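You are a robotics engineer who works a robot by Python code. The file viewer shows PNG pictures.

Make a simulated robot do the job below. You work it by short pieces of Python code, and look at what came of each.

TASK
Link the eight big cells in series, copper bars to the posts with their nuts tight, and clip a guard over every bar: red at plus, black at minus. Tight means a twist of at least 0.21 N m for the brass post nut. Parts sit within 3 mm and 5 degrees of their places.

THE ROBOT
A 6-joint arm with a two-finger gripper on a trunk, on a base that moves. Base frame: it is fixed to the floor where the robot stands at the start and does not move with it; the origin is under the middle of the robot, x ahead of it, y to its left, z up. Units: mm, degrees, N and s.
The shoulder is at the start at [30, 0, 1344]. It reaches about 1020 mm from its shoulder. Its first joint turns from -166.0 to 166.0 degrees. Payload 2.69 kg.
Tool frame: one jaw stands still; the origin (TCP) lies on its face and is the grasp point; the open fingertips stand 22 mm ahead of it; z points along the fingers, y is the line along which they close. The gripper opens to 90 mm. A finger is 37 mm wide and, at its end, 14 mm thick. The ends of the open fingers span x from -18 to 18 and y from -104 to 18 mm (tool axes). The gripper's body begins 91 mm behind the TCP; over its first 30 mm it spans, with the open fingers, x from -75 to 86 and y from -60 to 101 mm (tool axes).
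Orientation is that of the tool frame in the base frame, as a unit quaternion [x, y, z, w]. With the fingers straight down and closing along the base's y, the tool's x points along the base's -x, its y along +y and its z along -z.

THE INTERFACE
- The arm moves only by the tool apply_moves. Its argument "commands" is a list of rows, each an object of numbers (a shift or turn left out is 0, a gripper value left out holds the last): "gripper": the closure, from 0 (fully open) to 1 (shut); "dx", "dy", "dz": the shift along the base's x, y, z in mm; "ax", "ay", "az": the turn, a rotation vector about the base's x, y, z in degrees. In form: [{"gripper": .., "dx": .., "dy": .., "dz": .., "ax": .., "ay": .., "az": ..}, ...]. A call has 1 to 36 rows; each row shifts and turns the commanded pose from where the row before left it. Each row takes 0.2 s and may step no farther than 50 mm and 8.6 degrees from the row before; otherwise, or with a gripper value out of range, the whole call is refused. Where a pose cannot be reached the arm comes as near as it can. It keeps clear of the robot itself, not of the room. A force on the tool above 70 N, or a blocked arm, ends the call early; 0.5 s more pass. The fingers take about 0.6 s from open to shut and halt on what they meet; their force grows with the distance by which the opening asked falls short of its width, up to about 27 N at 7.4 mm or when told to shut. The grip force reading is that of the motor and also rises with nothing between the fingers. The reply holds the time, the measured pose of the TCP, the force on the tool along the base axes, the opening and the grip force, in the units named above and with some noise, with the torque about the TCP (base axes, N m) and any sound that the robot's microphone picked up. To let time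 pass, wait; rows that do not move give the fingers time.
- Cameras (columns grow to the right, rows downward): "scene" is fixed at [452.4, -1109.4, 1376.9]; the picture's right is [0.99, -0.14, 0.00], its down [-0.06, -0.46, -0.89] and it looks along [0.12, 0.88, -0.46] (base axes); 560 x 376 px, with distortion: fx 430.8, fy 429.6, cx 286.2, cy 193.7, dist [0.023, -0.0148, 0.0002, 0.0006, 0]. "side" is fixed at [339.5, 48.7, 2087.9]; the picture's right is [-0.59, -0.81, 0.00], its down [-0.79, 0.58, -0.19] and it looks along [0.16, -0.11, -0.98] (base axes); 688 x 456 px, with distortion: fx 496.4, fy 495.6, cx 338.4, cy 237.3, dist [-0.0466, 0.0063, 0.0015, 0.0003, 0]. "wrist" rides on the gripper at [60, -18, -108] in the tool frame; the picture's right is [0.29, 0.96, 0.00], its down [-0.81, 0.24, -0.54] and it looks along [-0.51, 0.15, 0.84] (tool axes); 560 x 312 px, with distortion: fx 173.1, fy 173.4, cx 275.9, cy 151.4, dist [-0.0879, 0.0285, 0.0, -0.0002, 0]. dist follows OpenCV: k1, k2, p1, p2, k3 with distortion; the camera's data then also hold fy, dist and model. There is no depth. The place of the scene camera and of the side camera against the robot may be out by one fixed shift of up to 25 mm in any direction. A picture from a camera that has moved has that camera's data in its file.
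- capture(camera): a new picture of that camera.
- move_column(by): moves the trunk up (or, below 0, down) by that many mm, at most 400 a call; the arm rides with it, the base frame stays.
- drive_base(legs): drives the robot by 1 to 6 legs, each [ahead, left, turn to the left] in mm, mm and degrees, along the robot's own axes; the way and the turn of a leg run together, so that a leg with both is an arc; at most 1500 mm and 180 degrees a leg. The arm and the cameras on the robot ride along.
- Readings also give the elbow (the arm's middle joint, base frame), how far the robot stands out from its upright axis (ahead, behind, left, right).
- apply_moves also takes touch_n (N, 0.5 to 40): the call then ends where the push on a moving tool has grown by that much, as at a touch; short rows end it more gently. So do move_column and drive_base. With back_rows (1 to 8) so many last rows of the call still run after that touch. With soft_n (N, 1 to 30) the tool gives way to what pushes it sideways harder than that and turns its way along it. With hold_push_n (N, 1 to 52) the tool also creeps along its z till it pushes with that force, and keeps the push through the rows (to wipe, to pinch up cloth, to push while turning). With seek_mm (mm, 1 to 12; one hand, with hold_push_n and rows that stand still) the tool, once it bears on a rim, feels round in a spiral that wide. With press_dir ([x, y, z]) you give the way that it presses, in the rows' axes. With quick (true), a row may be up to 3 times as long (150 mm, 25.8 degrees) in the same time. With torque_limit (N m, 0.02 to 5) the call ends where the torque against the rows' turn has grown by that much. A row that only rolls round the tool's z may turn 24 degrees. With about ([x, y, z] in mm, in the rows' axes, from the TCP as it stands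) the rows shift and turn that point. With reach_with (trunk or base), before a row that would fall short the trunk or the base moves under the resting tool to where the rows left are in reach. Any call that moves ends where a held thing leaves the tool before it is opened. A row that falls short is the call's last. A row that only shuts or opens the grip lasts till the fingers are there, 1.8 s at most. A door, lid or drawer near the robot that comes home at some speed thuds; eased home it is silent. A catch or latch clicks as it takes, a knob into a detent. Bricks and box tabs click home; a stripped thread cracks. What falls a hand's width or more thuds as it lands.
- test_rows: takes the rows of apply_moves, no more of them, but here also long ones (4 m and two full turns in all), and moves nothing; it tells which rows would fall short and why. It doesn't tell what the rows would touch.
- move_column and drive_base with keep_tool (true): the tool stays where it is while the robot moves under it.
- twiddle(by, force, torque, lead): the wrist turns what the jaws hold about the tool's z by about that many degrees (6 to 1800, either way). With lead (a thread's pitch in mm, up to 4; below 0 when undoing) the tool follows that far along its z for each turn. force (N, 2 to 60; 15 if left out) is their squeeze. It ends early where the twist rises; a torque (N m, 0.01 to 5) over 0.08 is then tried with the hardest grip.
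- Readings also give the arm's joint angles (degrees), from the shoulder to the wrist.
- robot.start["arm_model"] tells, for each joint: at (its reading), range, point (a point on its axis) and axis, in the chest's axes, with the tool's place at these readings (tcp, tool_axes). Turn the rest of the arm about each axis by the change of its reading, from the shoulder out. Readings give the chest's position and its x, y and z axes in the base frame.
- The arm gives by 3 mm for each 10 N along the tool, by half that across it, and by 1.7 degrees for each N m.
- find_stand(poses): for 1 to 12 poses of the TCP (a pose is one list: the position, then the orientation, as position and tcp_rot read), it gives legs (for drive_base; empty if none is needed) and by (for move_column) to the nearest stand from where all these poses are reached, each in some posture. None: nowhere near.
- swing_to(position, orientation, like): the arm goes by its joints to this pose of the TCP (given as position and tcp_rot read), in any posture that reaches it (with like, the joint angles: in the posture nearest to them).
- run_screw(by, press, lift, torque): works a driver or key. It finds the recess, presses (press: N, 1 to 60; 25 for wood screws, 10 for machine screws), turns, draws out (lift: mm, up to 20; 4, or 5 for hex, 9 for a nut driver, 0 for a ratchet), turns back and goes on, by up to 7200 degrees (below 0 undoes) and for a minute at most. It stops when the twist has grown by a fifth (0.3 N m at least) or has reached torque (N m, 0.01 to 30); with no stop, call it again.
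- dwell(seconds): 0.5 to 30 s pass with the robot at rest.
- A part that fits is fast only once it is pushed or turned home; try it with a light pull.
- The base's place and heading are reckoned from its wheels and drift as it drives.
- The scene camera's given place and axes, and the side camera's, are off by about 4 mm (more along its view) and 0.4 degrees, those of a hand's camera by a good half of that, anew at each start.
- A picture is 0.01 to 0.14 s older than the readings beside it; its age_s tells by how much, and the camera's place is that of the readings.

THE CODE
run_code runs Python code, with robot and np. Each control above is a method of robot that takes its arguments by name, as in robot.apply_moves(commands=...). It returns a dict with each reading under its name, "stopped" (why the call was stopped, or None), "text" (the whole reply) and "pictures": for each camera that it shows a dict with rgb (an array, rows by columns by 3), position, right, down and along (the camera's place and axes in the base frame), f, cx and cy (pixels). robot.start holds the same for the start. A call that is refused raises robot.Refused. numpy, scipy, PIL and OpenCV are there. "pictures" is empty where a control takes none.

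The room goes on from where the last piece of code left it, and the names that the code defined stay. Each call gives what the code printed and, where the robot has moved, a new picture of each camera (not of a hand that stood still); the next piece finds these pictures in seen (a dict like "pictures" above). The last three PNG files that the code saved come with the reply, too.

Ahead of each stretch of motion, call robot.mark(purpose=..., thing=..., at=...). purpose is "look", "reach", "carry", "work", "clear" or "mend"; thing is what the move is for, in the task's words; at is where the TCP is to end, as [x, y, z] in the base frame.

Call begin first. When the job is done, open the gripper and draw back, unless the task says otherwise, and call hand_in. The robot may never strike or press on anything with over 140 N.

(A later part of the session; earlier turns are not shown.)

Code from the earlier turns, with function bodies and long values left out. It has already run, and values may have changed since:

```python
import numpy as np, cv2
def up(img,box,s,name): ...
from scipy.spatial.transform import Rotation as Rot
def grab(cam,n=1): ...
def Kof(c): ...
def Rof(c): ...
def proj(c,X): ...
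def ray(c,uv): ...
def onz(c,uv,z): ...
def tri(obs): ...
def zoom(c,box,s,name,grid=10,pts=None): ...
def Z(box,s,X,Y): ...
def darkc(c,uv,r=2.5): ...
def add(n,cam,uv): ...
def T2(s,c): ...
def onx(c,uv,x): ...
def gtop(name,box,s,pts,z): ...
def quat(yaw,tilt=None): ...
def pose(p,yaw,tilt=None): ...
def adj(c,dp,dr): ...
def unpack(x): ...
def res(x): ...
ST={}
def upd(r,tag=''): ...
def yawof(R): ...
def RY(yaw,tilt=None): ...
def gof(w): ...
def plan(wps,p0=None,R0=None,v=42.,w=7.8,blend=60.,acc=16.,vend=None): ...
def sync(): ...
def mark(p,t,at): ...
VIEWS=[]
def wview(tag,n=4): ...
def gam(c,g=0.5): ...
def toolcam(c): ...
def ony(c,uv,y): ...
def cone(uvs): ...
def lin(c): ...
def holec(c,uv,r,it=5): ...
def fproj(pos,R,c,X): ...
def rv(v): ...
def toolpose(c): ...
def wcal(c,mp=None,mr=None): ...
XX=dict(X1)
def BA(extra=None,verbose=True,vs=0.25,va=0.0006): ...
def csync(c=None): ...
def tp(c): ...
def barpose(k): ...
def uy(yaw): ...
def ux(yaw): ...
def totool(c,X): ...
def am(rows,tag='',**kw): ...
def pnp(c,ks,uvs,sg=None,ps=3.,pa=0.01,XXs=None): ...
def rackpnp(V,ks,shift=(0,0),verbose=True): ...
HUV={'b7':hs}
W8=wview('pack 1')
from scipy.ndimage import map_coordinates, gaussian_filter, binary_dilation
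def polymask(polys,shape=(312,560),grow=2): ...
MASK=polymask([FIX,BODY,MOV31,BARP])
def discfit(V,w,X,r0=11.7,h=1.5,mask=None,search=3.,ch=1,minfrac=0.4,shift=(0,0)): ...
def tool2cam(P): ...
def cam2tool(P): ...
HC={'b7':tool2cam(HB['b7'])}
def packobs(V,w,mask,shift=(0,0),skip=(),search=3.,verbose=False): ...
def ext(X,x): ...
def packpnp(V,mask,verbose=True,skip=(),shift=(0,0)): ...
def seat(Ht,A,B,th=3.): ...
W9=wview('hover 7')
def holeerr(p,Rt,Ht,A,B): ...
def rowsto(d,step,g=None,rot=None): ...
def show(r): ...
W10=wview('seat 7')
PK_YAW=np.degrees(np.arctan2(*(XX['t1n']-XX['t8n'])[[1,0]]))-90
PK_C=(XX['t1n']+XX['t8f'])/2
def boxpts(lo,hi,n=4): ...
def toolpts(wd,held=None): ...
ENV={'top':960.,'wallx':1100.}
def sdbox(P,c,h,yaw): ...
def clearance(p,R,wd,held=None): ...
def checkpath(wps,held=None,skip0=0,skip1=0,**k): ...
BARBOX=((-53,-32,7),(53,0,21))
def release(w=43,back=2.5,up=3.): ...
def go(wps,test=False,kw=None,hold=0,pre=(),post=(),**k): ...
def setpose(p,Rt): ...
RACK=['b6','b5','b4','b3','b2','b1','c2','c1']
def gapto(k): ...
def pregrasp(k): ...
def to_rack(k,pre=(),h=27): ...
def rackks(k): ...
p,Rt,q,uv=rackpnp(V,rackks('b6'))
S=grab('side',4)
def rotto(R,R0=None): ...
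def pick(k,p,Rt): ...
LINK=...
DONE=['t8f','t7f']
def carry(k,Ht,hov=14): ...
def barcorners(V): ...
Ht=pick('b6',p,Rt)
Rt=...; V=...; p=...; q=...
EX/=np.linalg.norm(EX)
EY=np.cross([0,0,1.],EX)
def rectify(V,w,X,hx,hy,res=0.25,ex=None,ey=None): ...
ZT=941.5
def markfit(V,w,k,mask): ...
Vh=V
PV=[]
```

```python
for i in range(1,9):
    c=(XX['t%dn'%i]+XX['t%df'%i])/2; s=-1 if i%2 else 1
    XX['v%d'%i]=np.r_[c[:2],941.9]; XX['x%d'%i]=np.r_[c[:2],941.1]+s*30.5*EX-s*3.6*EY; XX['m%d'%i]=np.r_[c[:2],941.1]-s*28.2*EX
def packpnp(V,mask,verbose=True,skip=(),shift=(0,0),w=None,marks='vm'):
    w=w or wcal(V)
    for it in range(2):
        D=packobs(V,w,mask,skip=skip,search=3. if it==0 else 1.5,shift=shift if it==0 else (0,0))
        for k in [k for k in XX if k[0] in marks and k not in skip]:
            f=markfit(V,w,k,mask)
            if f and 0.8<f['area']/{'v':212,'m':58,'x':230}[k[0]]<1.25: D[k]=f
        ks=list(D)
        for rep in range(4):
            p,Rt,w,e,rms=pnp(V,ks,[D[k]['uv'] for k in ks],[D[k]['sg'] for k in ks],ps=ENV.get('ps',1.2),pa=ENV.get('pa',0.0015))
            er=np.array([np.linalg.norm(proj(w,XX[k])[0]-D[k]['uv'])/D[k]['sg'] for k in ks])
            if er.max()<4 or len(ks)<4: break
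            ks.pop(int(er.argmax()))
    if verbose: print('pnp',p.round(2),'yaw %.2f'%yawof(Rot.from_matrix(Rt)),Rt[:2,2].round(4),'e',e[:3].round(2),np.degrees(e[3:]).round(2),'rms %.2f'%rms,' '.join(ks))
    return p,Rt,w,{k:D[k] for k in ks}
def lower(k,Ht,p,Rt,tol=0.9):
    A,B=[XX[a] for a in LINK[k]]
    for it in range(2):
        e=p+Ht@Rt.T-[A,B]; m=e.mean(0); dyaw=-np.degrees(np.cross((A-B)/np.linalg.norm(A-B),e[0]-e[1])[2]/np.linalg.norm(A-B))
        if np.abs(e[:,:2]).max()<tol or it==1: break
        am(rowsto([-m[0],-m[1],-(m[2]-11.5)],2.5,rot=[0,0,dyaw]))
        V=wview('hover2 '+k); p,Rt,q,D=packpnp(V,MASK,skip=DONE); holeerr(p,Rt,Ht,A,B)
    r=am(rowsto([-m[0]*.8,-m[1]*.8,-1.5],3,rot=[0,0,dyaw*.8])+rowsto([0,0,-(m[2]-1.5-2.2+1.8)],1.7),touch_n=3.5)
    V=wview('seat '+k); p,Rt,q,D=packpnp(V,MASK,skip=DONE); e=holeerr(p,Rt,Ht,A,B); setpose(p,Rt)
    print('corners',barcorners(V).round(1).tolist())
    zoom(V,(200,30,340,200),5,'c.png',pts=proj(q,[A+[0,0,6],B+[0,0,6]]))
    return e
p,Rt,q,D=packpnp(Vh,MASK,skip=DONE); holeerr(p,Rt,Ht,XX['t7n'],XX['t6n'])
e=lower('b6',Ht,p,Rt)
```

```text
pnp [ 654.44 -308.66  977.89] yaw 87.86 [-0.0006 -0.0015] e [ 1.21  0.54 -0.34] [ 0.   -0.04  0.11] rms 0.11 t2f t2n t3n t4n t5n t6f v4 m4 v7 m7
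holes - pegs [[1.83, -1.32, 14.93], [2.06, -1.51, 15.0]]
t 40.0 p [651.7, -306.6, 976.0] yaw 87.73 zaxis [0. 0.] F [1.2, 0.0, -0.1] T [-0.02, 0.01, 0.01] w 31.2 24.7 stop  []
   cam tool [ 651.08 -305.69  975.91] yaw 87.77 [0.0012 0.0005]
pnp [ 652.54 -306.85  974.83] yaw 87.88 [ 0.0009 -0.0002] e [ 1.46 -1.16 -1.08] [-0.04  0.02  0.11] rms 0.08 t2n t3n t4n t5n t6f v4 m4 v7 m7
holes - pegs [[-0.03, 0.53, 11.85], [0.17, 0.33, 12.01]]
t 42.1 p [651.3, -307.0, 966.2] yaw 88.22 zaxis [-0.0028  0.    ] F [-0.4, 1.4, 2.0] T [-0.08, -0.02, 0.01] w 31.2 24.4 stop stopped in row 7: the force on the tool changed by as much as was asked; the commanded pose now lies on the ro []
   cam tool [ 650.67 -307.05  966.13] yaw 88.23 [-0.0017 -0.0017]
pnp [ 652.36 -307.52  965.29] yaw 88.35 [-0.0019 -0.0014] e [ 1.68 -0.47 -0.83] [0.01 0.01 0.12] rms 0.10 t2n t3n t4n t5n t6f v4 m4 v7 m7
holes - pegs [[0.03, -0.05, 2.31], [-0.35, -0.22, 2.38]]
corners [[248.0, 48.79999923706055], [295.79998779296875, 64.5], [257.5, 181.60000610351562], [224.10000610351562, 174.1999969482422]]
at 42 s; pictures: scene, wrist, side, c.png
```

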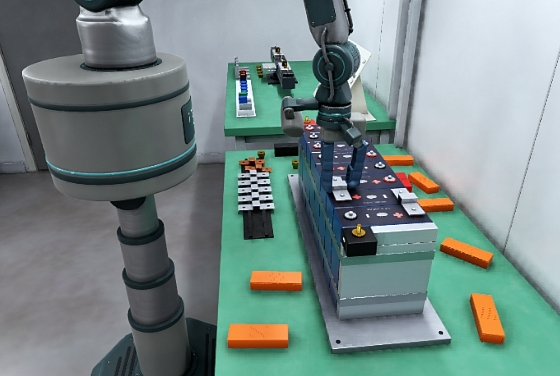

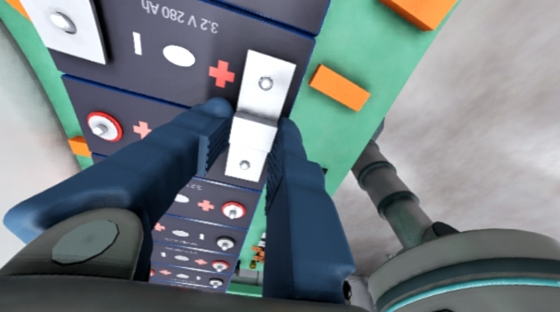

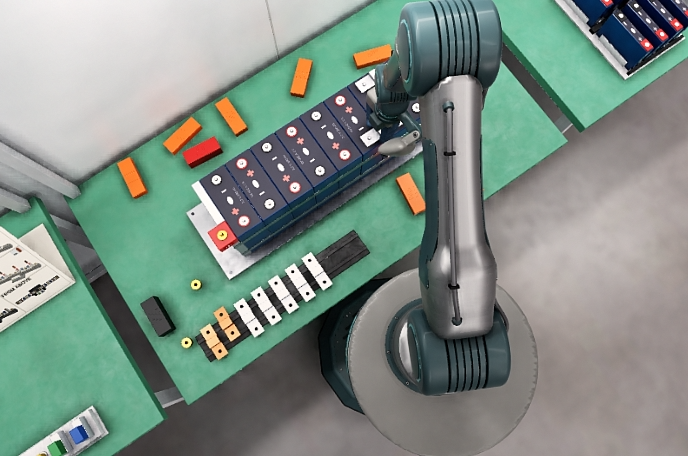

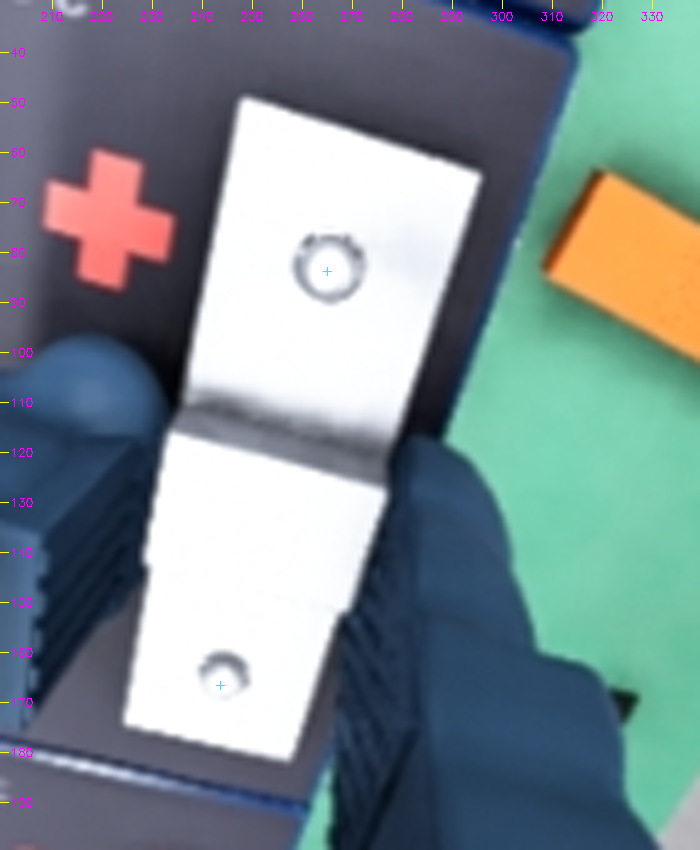

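```python
ENV['bias']=np.array([1.2,-0.7,-0.8])
def carry(k,Ht,hov=13):
    A,B=[XX[a] for a in LINK[k]]; ps,Rs=seat(Ht,A,B,th=2.3); p0=ST['cp'].copy(); pb=ps-ENV['bias']
    mid=np.array([550,p0[1]+0.35*(ps[1]-p0[1]),1050.])
    wp=[(p0+[0,0,110],None),(mid,RY(50)),(pb+[0,0,65],Rs),(pb+[0,0,hov],Rs)]; bl=[70,90,45]
    m,t=checkpath(wp,held=BARBOX,skip1=3,blend=bl,acc=12); assert m>8 and 'every row' in t
    mark('carry','link bar',ps); r=go(wp,blend=bl,acc=12)
    V=wview('hover '+k); p,Rt,q,D=packpnp(V,MASK,skip=DONE); setpose(p,Rt)
    e=holeerr(p,Rt,Ht,A,B)
    zoom(V,(170,20,470,312),3,'b.png',pts=np.vstack([proj(q,[XX[a] for a in D]),proj(q,[A+[0,0,6],B+[0,0,6]])]))
    return V,p,Rt,q,e
def cycle(prev,k):
    DONE.extend(LINK[prev])
    mark('clear','link bar',ST['cp']+[-3,0,3]); am(release())
    mark('reach','link bar',pregrasp(k)[0]); to_rack(k)
    V=wview('pre '+k); p,Rt,q,uv=rackpnp(V,rackks(k))
    assert np.linalg.norm(p-pregrasp(k)[0]-[0,0,27])<5
    Ht=pick(k,p,Rt)
    assert Ht is not None and 29<ST['r']['grip_width']<33
    c0=barcorners(VIEWS[-1])
    V,p,Rt,q,e=carry(k,Ht); sl=np.abs(barcorners(V)-c0)[:3].max(); print('slip px',sl)
    assert sl<1.2 and np.abs(e[:,:2]).max()<4
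    return Ht,lower(k,Ht,p,Rt)
Ht,e=cycle('b6','b5')
```

```text
t 43.2 p [650.3, -307.5, 968.8] yaw 88.22 zaxis [-0.0028  0.    ] F [0.4, 0.5, 0.5] T [0.0, -0.03, -0.01] w 43.0 0.1 stop  []
   cam tool [ 648.8  -307.1   969.31] yaw 88.17 [-0.0011  0.0015]
path 19 {'pack': (55.2, 3), 'posts': (56.1, 14), 'wall': (385.8, 3), 'drum': (48.6, 17)} ['every row is in reach']
t 48.0 p [511.5, 30.1, 780.0] yaw -1.83 zaxis [-0.0061 -0.0039] F [0.4, 0.0, -0.2] T [0.04, -0.01, -0.02] w 43.0 0.1 stop  []
   rows 19 err [ 1.1  0.2 -1.3] [-0.22  0.35  0.  ]
pnp [509.15  30.73 781.03] yaw -1.83 [-0.0041 -0.0035] e [-0.23  0.21  0.92] [ 0.05 -0.17 -0.03] rms 0.05
t 50.4 p [510.8, 28.5, 754.2] yaw -1.83 zaxis [-0.0061 -0.0039] F [-0.1, 1.0, 0.7] T [0.01, 0.01, 0.02] w 43.0 0.0 stop stopped in row 8: the force on the tool changed by as much as was asked; the commanded pose now lies on the ro []
   cam tool [510.68  28.9  753.5 ] yaw -1.88 [-0.0072 -0.0039]
t 51.8 p [511.9, 27.0, 754.6] yaw -1.83 zaxis [-0.0061 -0.0039] F [-0.3, 0.0, 0.7] T [0.02, -0.01, -0.01] w 31.2 23.9 stop  ['mean force: [0.22, 0.03, 0.14]']
   cam tool [509.41  27.22 754.93] yaw -1.78 [-0.0085 -0.0038]
pnp [510.27  27.57 754.38] yaw -1.79 [-0.0063 -0.0038] e [ 0.86  0.36 -0.55] [ 0.   -0.12 -0.02] rms 0.04
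in hand [[35.95, -15.65, 17.36], [-35.59, -15.67, 16.92]] [[265.42, 82.25], [244.65, 163.62]] span 71.54
path 21 {'pack': (45.0, 17), 'posts': (58.5, 3), 'wall': (257.4, 17), 'drum': (47.4, 2)} ['every row is in reach']
t 57.1 p [778.7, -236.8, 979.3] yaw 87.89 zaxis [-0.0057 -0.0027] F [-0.1, -0.5, -1.2] T [0.01, 0.0, -0.01] w 31.2 24.5 stop  []
   rows 21 err [2.3 1.  0.3] [ 0.19  0.31 -0.29]
pnp [ 777.93 -238.25  978.51] yaw 87.99 [-0.0049 -0.0027] e [ 0.44 -1.56 -1.55] [-0.05  0.03  0.05] rms 0.08 t1f t2f t3f t4f t5n m3 v6 m6
holes - pegs [[0.18, 0.49, 15.39], [0.41, 0.08, 15.62]]
slip px 0.32878113
t 59.9 p [777.6, -238.3, 965.4] yaw 87.89 zaxis [-0.0058 -0.0056] F [-1.6, -0.4, 2.5] T [-0.07, -0.01, 0.01] w 31.2 24.6 stop stopped in row 10: the force on the tool changed by as much as was asked; the commanded pose now lies on the r []
   cam tool [ 777.33 -237.68  965.26] yaw 87.94 [-0.0031 -0.0064]
pnp [ 778.01 -238.86  965.14] yaw 88.01 [-0.0032 -0.0057] e [ 0.67 -1.18 -0.12] [0.04 0.01 0.07] rms 0.10 t1f t2f t3f t4f t5n m3 v6 m6
holes - pegs [[0.3, -0.17, 2.16], [0.51, -0.58, 2.17]]
corners [[248.39999389648438, 48.599998474121094], [296.1000061035156, 64.19999694824219], [257.29998779296875, 181.5], [224.3000030517578, 174.10000610351562]]
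at 60 s; pictures: scene, wrist, side, a.png, b.png, c.png
```

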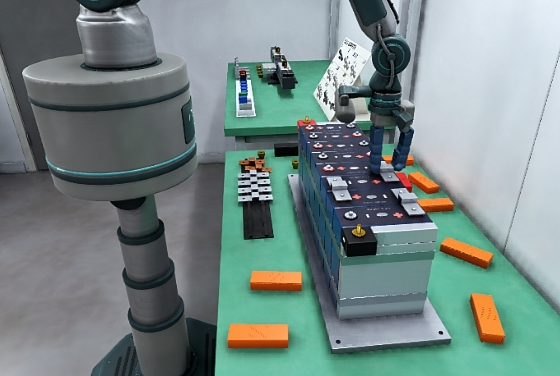

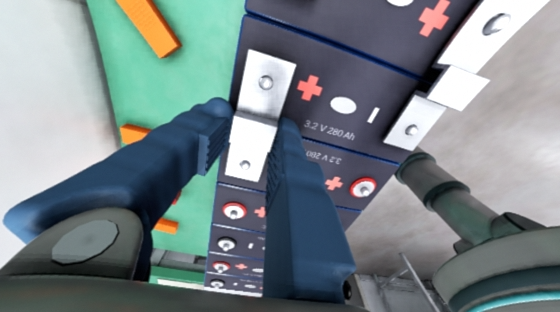

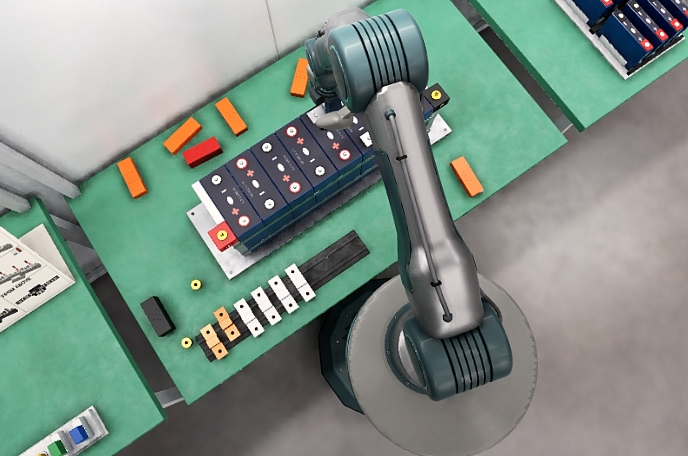

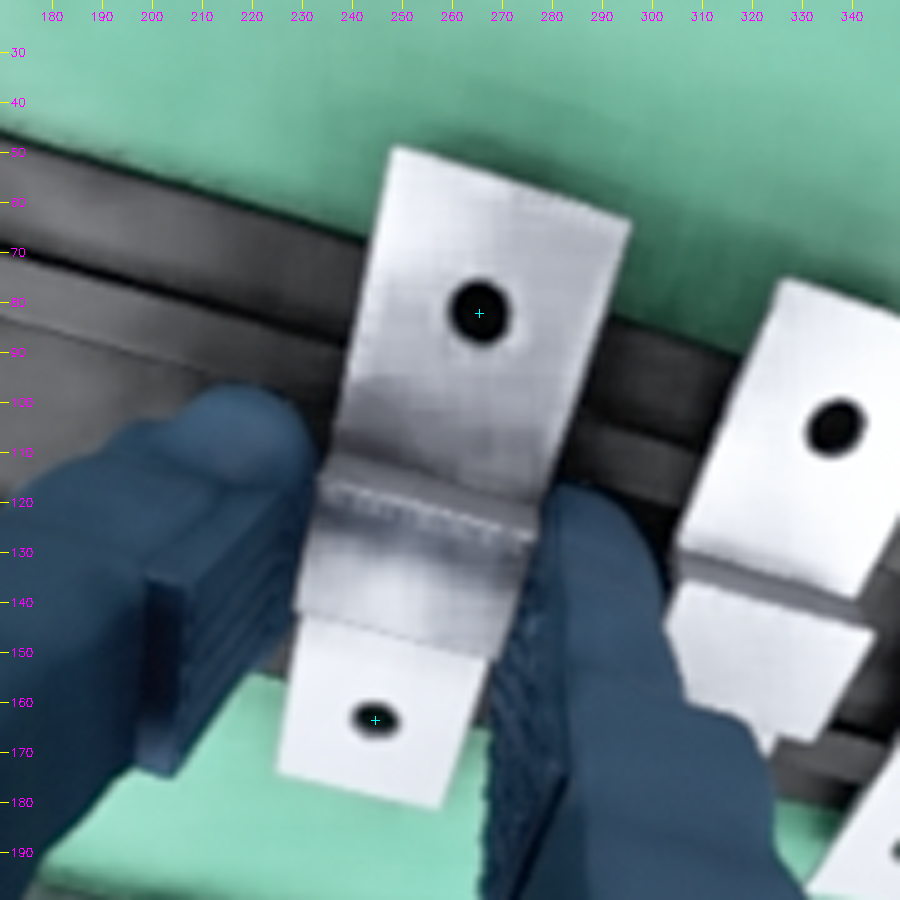

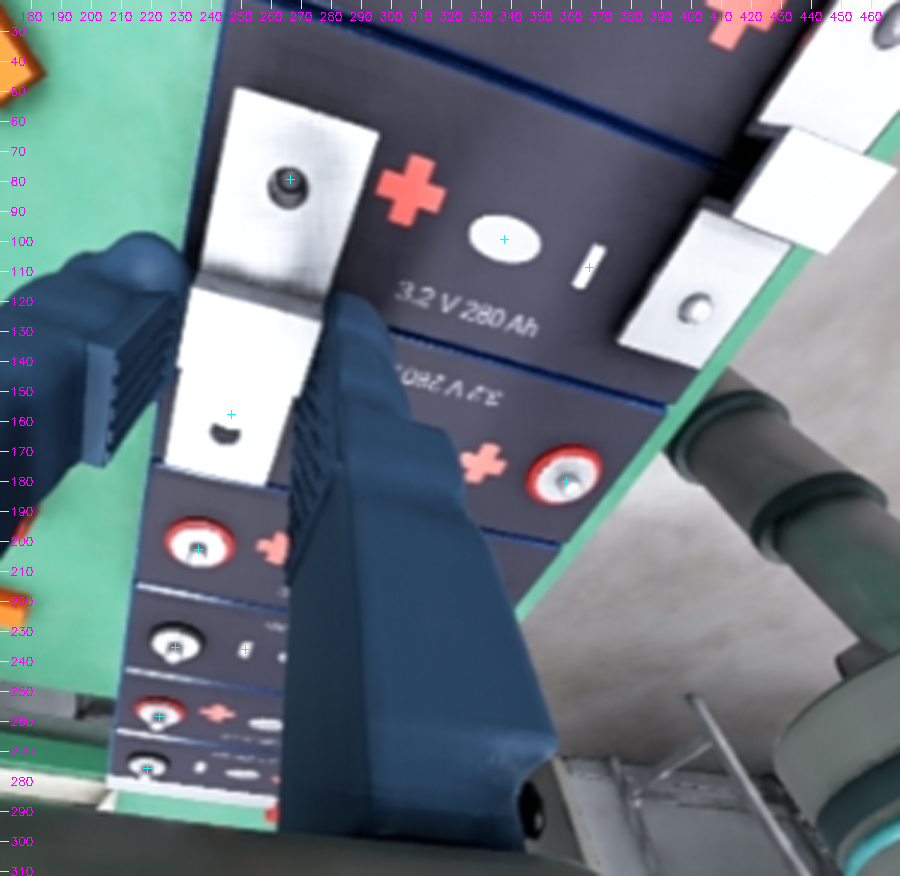

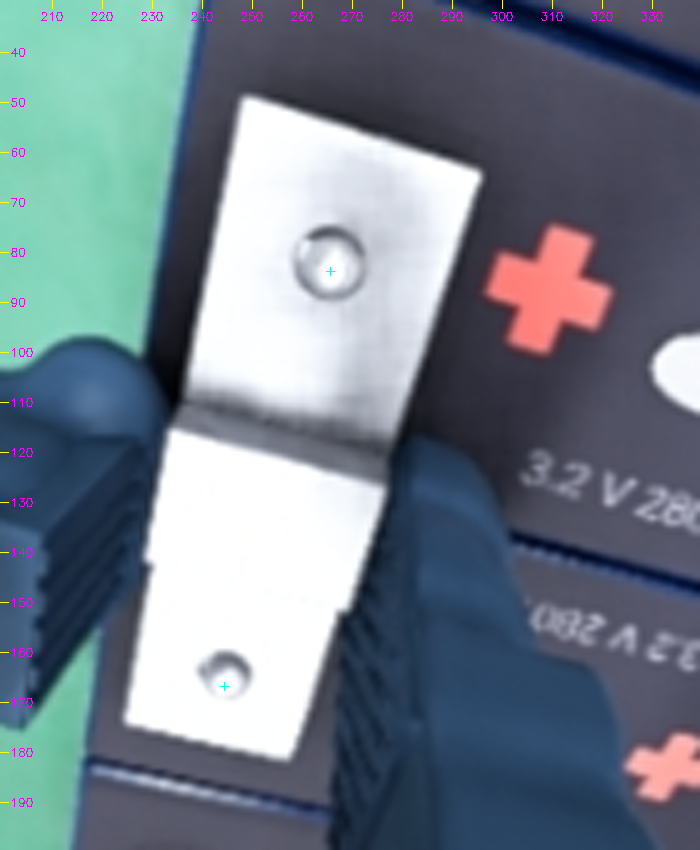

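```python
Ht,e=cycle('b5','b4')
```

```text
t 61.0 p [775.0, -237.7, 968.5] yaw 88.38 zaxis [-0.0029 -0.0056] F [-0.9, 0.7, 0.2] T [0.02, -0.01, -0.02] w 43.1 0.0 stop  []
   cam tool [ 775.03 -237.68  968.84] yaw 88.51 [-0.0022 -0.0049]
path 19 {'pack': (54.3, 3), 'posts': (56.7, 14), 'wall': (280.9, 3), 'drum': (68.0, 15)} ['every row is in reach']
t 66.0 p [513.4, 85.1, 781.8] yaw -2.18 zaxis [-0.002  0.   ] F [0.1, 0.5, -0.5] T [-0.02, 0.01, 0.01] w 43.1 0.2 stop  []
   rows 19 err [1.3 0.1 0.5] [ 0.    0.11 -0.41]
pnp [511.2   85.34 781.99] yaw -2.14 [ 0.0008 -0.0011] e [-0.55 -0.24  0.61] [ 0.03 -0.13 -0.01] rms 0.08
t 68.0 p [512.6, 84.0, 754.3] yaw -1.72 zaxis [-0.0021 -0.004 ] F [1.1, -0.2, 1.9] T [0.02, -0.01, 0.01] w 43.1 0.0 stop  []
   cam tool [511.57  85.27 753.51] yaw -1.77 [-0.0024 -0.0025]
t 69.2 p [514.2, 81.6, 753.8] yaw -1.72 zaxis [-0.0021 -0.004 ] F [-1.0, -0.5, 0.8] T [0.0, -0.01, 0.0] w 31.2 24.3 stop  ['mean force: [-0.24, 0.4, 0.6]']
   cam tool [511.23  82.48 754.64] yaw -1.67 [-0.0035 -0.0033]
pnp [511.44  82.59 754.79] yaw -1.64 [-0.0005 -0.005 ] e [0.22 0.1  0.15] [-0.1  -0.17  0.04] rms 0.03
in hand [[35.63, -15.67, 17.62], [-36.39, -15.7, 17.6]] [[265.29, 82.63], [244.56, 163.84]] span 72.02
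path 19 {'pack': (46.8, 15), 'posts': (59.3, 3), 'wall': (376.1, 15), 'drum': (65.5, 2)} ['every row is in reach']
t 74.2 p [658.3, -163.6, 977.9] yaw 88.05 zaxis [-0.0084  0.003 ] F [0.2, 0.0, -0.4] T [0.01, 0.05, 0.0] w 31.2 24.2 stop  []
   rows 19 err [ 2.6 -0.5 -1.6] [ 0.18  0.48 -0.2 ]
pnp [ 658.39 -164.89  977.69] yaw 88.22 [-0.0076  0.0022] e [ 1.39 -1.4  -1.27] [-0.   -0.01  0.15] rms 0.08 t1n t2n t3n t4f m1 v2 m2 v5 m5
holes - pegs [[1.34, -1.13, 14.11], [1.39, -1.0, 14.26]]
slip px 0.18060303
t 74.9 p [655.9, -162.9, 974.8] yaw 88.05 zaxis [-0.0084  0.0058] F [0.0, -0.6, -0.7] T [0.01, 0.01, 0.0] w 31.2 23.5 stop  []
   cam tool [ 656.15 -162.63  974.82] yaw 88.09 [-0.008   0.0047]
pnp [ 657.12 -163.89  974.23] yaw 88.26 [-0.0076  0.0034] e [ 0.96 -1.26 -0.58] [-0.07 -0.02  0.17] rms 0.10 t1n t2n t3n t4f v2 m2 v5 m5
holes - pegs [[0.09, -0.1, 10.61], [0.09, 0.04, 10.84]]
t 77.0 p [656.5, -162.1, 966.0] yaw 88.05 zaxis [-0.0056  0.0029] F [0.3, 1.2, 0.4] T [-0.03, 0.0, 0.03] w 31.2 23.9 stop stopped in row 7: the force on the tool changed by as much as was asked; the commanded pose now lies on the ro []
   cam tool [ 656.36 -164.1   966.48] yaw 88.15 [-0.0082  0.0023]
pnp [ 657.35 -164.22  965.51] yaw 88.27 [-0.0079  0.0023] e [ 0.99 -0.12 -0.96] [-0.   -0.02  0.12] rms 0.10 t1n t2n t3n t4f v2 m2 v5 m5
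holes - pegs [[0.32, -0.44, 1.93], [0.31, -0.31, 2.08]]
corners [[248.10000610351562, 49.20000076293945], [295.79998779296875, 64.5999984741211], [257.3999938964844, 181.6999969482422], [224.10000610351562, 174.1999969482422]]
at 77 s; pictures: scene, wrist, side, a.png, b.png, c.png
```

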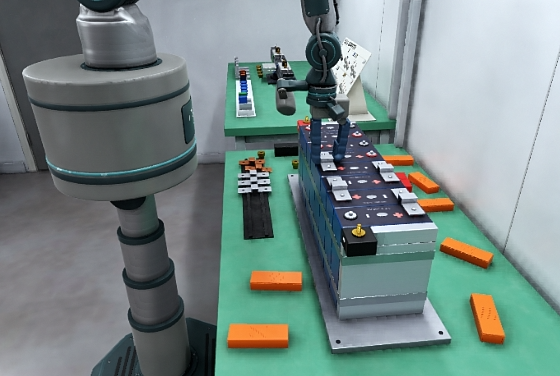

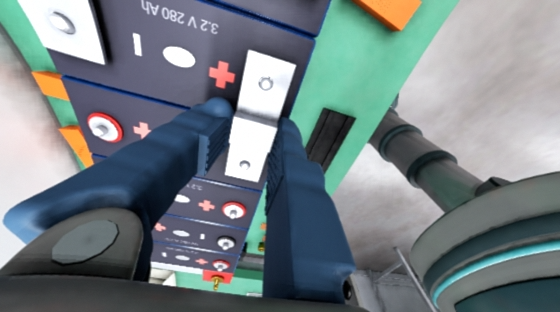

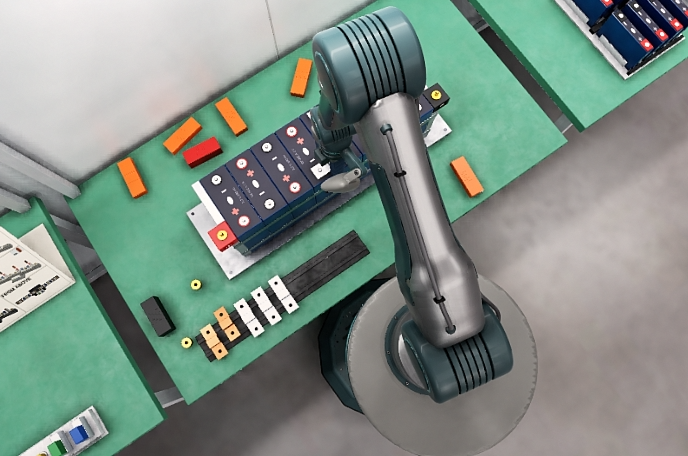

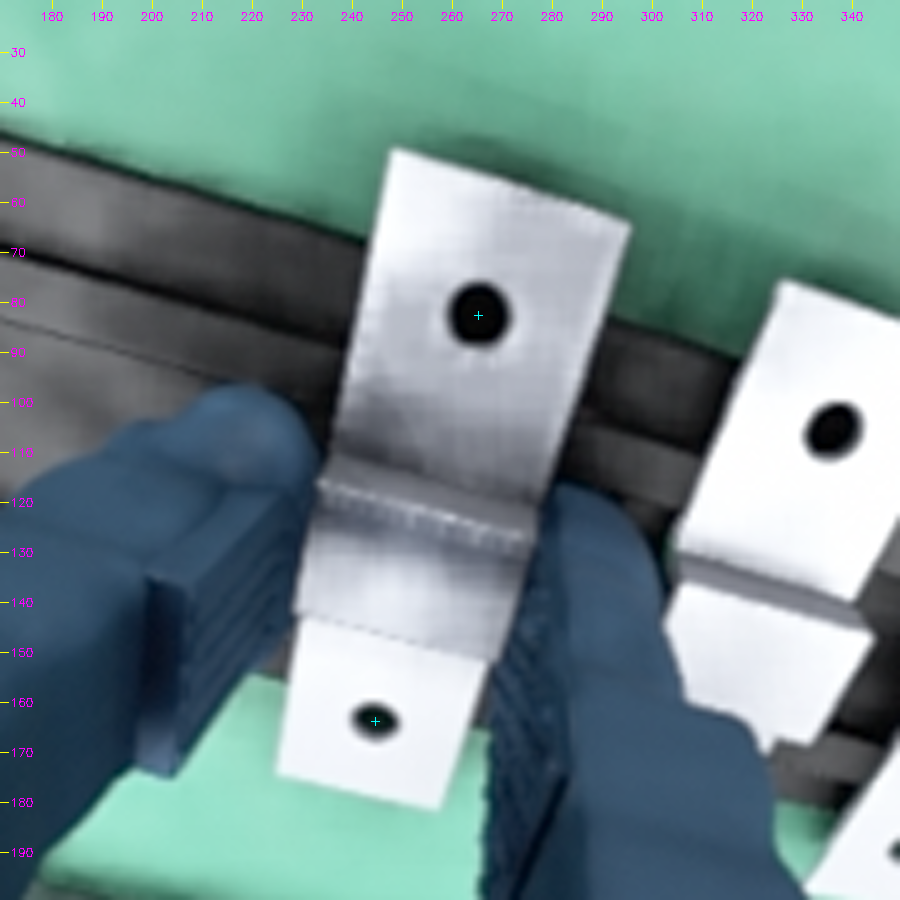

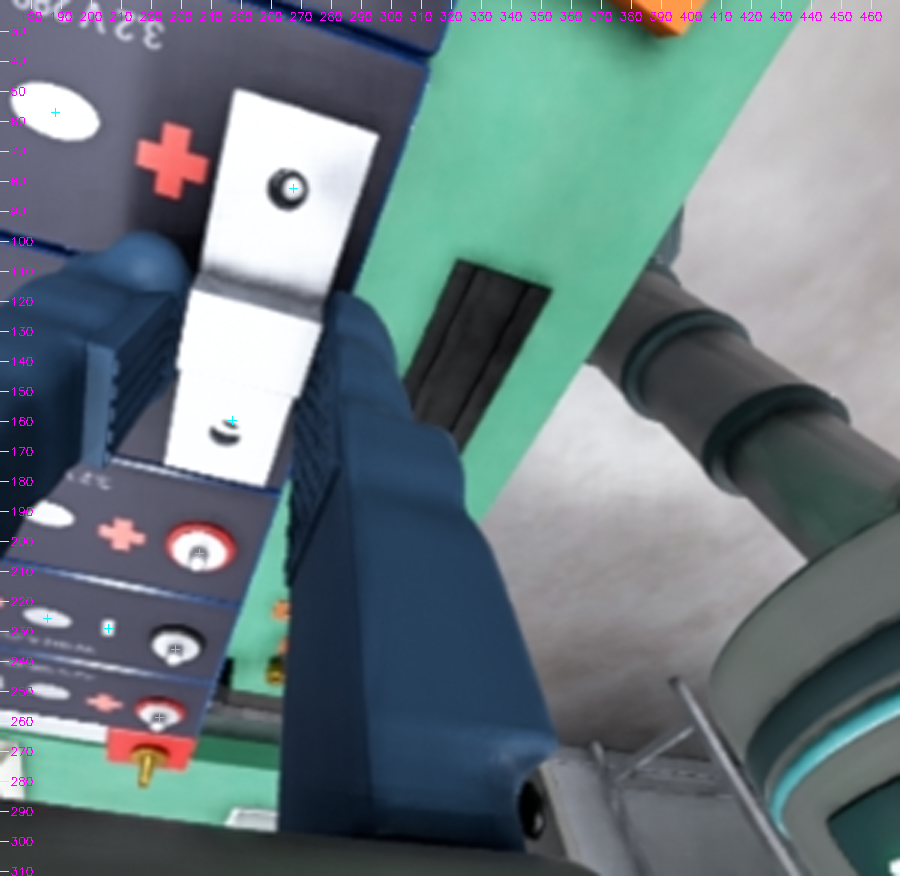

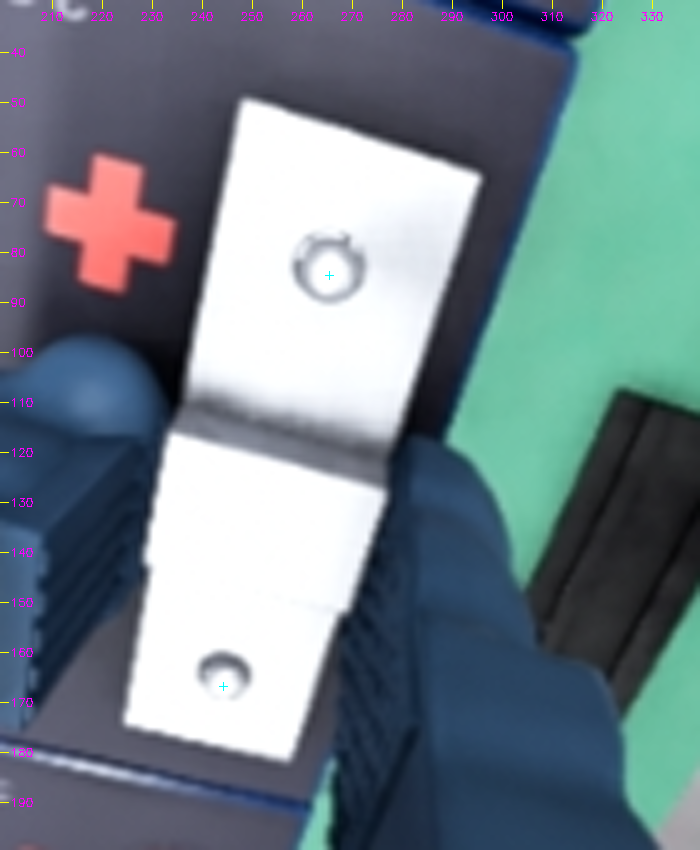

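```python
ENV['bias']=np.array([1.6,-0.7,-0.8])
Ht,e=cycle('b4','b3')
```

```text
t 78.2 p [653.1, -163.3, 969.4] yaw 88.05 zaxis [-0.0056  0.0029] F [-0.5, -0.4, 0.2] T [-0.02, 0.0, -0.01] w 43.1 0.0 stop  []
   cam tool [ 652.86 -163.14  969.43] yaw 88.13 [-0.0093  0.0028]
path 19 {'pack': (55.5, 3), 'posts': (56.3, 14), 'wall': (386.0, 3), 'drum': (93.3, 13)} ['every row is in reach']
t 83.3 p [515.1, 139.6, 778.1] yaw -1.83 zaxis [-0.0061 -0.0039] F [-0.2, 0.3, -0.4] T [0.0, -0.02, -0.02] w 43.1 0.1 stop  []
   rows 19 err [ 1.3 -0.3 -3.2] [-0.22  0.35 -0.03]
pnp [513.16 140.93 780.72] yaw -1.71 [-0.0018 -0.0028] e [ 0.61 -0.03 -0.91] [ 0.07 -0.09  0.  ] rms 0.07
t 85.2 p [515.6, 138.9, 753.0] yaw -1.83 zaxis [-0.0061 -0.0039] F [0.8, 0.1, -0.3] T [-0.01, 0.0, 0.01] w 43.1 0.1 stop  []
   cam tool [514.1  139.65 753.85] yaw -1.69 [-0.0047 -0.0044]
t 86.4 p [515.2, 136.5, 753.9] yaw -1.72 zaxis [-0.0061 -0.0059] F [0.6, 0.2, 2.0] T [0.03, -0.02, -0.04] w 31.2 23.8 stop  ['mean force: [0.52, -0.13, 0.81]']
   cam tool [513.99 137.3  754.79] yaw -1.73 [-0.0067 -0.0063]
pnp [513.68 137.72 754.1 ] yaw -1.71 [-0.001  -0.0027] e [-0.31  0.43 -0.7 ] [ 0.21 -0.33  0.02] rms 0.05
in hand [[36.0, -15.56, 16.87], [-35.58, -15.69, 16.8]] [[265.53, 82.35], [244.61, 163.67]] span 71.58
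path 20 {'pack': (46.5, 16), 'posts': (59.0, 3), 'wall': (260.6, 16), 'drum': (92.1, 5)} ['every row is in reach']
t 91.4 p [781.6, -95.6, 978.6] yaw 88.22 zaxis [0.     0.0028] F [-0.4, 0.5, -1.4] T [0.03, -0.01, -0.02] w 31.2 24.2 stop  []
   rows 20 err [ 1.2 -1.4 -0.1] [ 0.2  -0.   -0.16]
pnp [781.29 -96.72 977.56] yaw 88.35 [ 0.0012 -0.0001] e [ 1.14 -1.72 -1.23] [-0.01 -0.02  0.02] rms 0.09 t1f t2f t3n m1 v4 m4
holes - pegs [[-0.69, -1.68, 14.92], [-0.67, -2.03, 14.96]]
slip px 0.23718262
t 92.3 p [782.4, -93.9, 977.1] yaw 88.22 zaxis [0.     0.0028] F [-1.6, 0.3, -1.3] T [-0.01, 0.0, 0.0] w 31.2 23.9 stop  []
   cam tool [780.95 -92.83 976.08] yaw 88.30 [-0.0004 -0.0004]
pnp [781.94 -94.2  975.11] yaw 88.37 [ 0.0004 -0.0001] e [ 0.98 -1.37 -0.97] [ 0.02 -0.04  0.08] rms 0.08 t1f t2f t3n m1 v4 m4
holes - pegs [[-0.05, 0.84, 12.46], [-0.06, 0.5, 12.51]]
t 94.4 p [782.7, -93.7, 966.7] yaw 88.22 zaxis [-0.0014  0.0014] F [-1.5, 1.3, -0.1] T [-0.04, -0.03, 0.01] w 31.2 24.0 stop stopped in row 8: the force on the tool changed by as much as was asked; the commanded pose now lies on the ro []
   cam tool [782.23 -93.65 967.07] yaw 88.22 [-0.0014 -0.0008]
pnp [782.34 -94.74 964.99] yaw 88.31 [-0.0002 -0.0009] e [ 0.12 -1.08 -2.08] [-0.01 -0.06  0.09] rms 0.09 t1f t2f t3n m1 v4 m4
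holes - pegs [[0.31, 0.27, 2.36], [0.38, -0.07, 2.35]]
corners [[248.3000030517578, 48.70000076293945], [296.0, 64.30000305175781], [257.3999938964844, 181.5], [224.1999969482422, 174.1999969482422]]
at 94 s; pictures: scene, wrist, side, a.png, b.png, c.png
```

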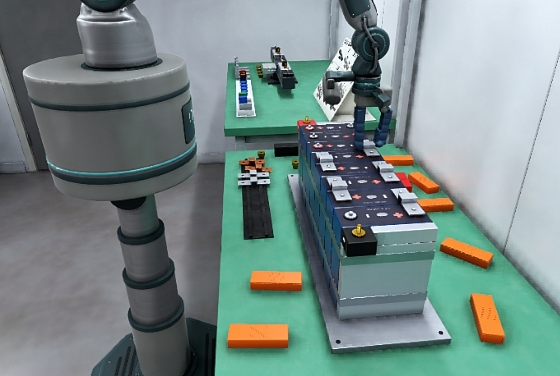

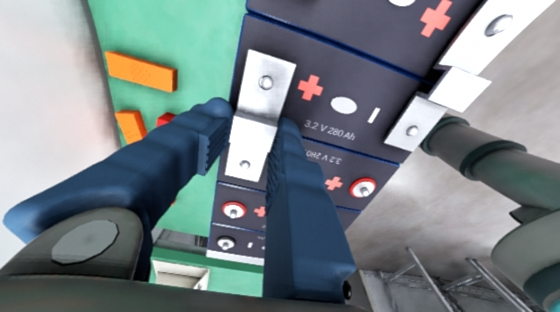

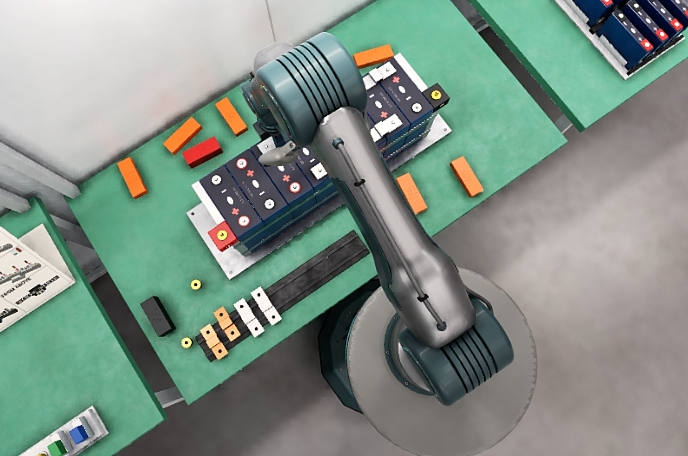

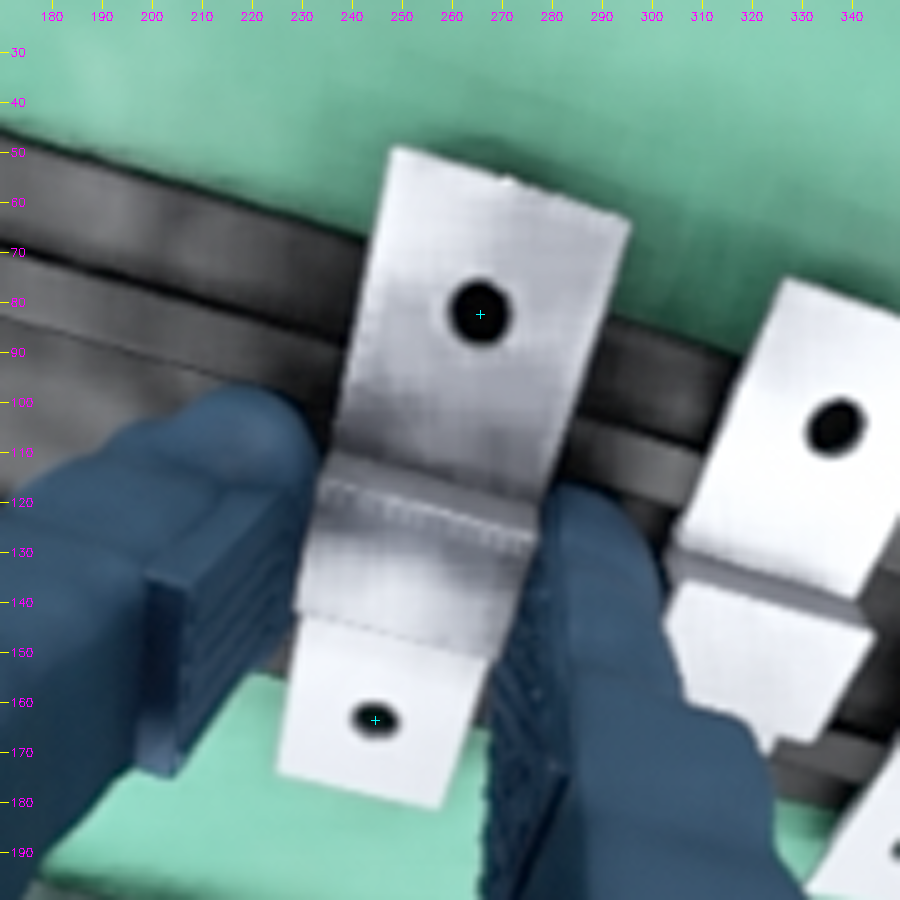

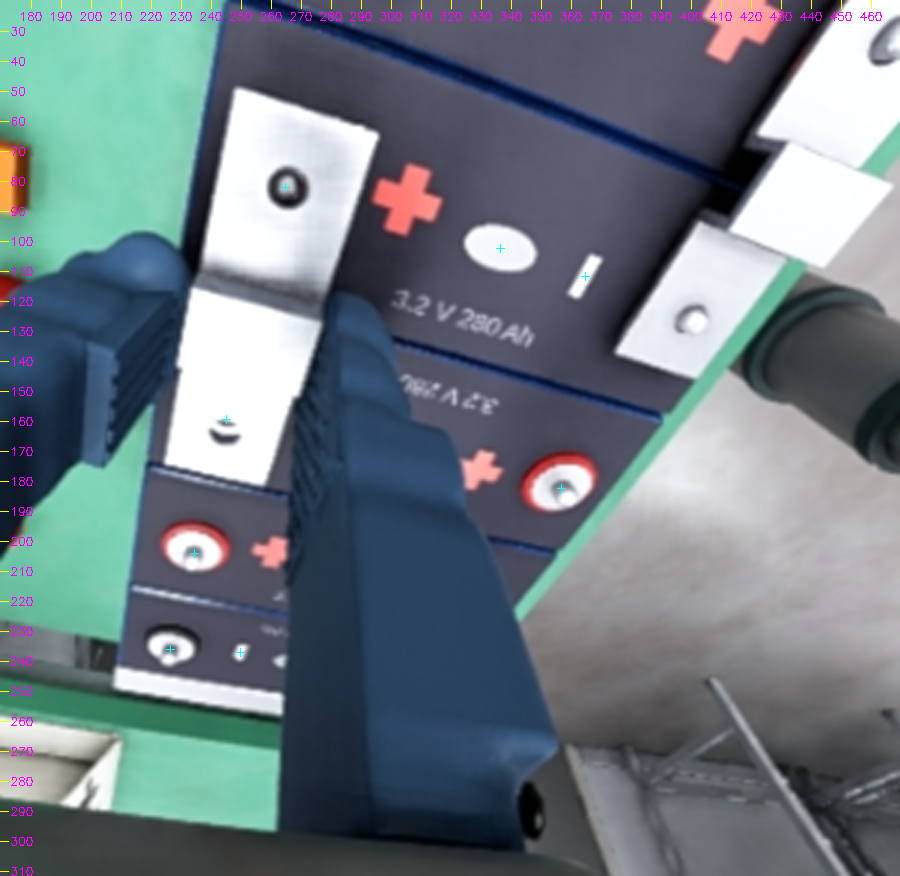

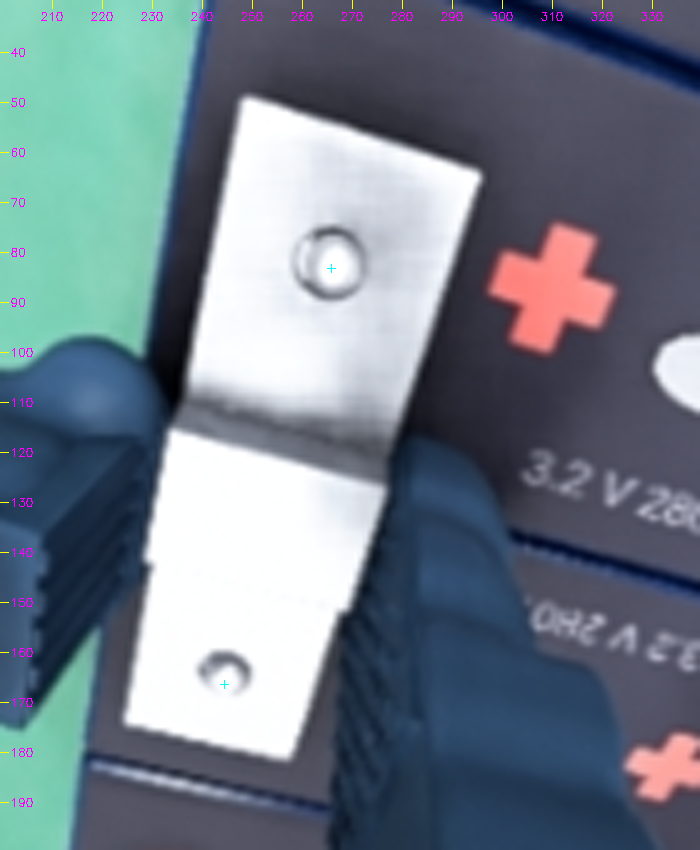

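```python
def markfit(V,w,k,mask):
    X=XX[k].copy(); hx,hy={'v':(15,11),'x':(12.5,12.5),'m':(6.5,11)}[k[0]]
    if (X-w['position'])@w['along']<40: return None
    for it in range(2):
        im,A,B,uv=rectify(V,w,X,hx,hy,0.5)
        if im.min()<0: return None
        mk=mask[uv[:,1].round().astype(int),uv[:,0].round().astype(int)].reshape(A.shape)
        if mk.mean()>(0.03 if k[0]!='x' else 0.15): return None
        g=im[...,0]-im[...,1] if k[0]=='x' else im[...,1]
        bg=np.median(np.r_[g[0],g[-1],g[:,0],g[:,-1]]); top=np.percentile(g,97 if k[0]!='x' else 85)
        if top-bg<35: return None
        wt=np.clip((g-bg)/(top-bg)*2-0.5,0,1)
        if k[0]=='x' and (wt*mk).sum()>0.02*wt.sum(): return None
        X=X+(wt*A).sum()/wt.sum()*EX+(wt*B).sum()/wt.sum()*EY
    u=proj(w,[X,X+EX,X+EY]); sc=min(np.linalg.norm(u[1]-u[0]),np.linalg.norm(u[2]-u[0]))
    if sc<0.3: return None
    return dict(uv=u[0],X=X,area=wt.sum()*0.25,sg=0.12 if sc>0.5 else 0.2)
dn={'b6':2,'b5':4,'b4':6,'b3':8}
for V_ in VIEWS:
    if V_['tag'].startswith(('hover b','seat b')):
        p_,Rt_,q_,D=packpnp(V_,MASK,skip=DONE[:dn[V_['tag'][-2:]]],verbose=False)
        for k in [k for k in XX if k[0]=='x']:
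            f=markfit(V_,q_,k,MASK)
            if f:
                c=XX['v'+k[1]]; s=-1 if int(k[1])%2 else 1; d=ray(q_,f['uv'])[0]; d=d/-d[2]
                print(V_['tag'],k,round(s*(f['X']-c)@EX,2),round(s*(f['X']-c)@EY,2),'area',round(f['area']),'slope',round(s*d@EX,2),round(s*d@EY,2))
Vp=[v for v in VIEWS if v['tag']=='pre b3'][0]
p_,Rt_,q_,uv=rackpnp(Vp,rackks('b3'))
zoom(gam(Vp,0.8),(330,90,560,270),6,'a.png',pts=proj(q_,[XX[k] for k in('c1n','c1f','c2n','c2f','n1','n2','p1n')]))
```

```text
hover b6 x4 29.55 -3.93 area 252 slope 0.63 1.65
hover b6 x5 30.04 -4.13 area 252 slope -0.21 -1.21
hover b6 x7 29.84 -4.2 area 202 slope -0.21 -0.2
seat b6 x5 29.95 -4.16 area 263 slope -0.24 -1.32
seat b6 x7 29.94 -4.25 area 210 slope -0.24 -0.22
hover b5 x6 29.87 -4.13 area 205 slope -0.22 0.13
seat b5 x6 29.81 -4.15 area 206 slope -0.24 0.15
hover b4 x2 28.56 -3.79 area 237 slope 0.62 1.66
hover b4 x3 29.76 -4.14 area 247 slope -0.21 -1.21
hover b4 x5 29.98 -4.19 area 203 slope -0.21 -0.21
seat b4 x3 30.01 -4.11 area 243 slope -0.23 -1.32
seat b4 x5 29.89 -4.2 area 208 slope -0.23 -0.22
hover b3 x4 29.74 -4.02 area 207 slope -0.22 0.15
seat b3 x4 29.74 -4.11 area 206 slope -0.25 0.15
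pnp [513.16 140.93 780.72] yaw -1.71 [-0.0018 -0.0028] e [ 0.61 -0.03 -0.91] [ 0.07 -0.09  0.  ] rms 0.07
at 94 s; pictures: a.png
```

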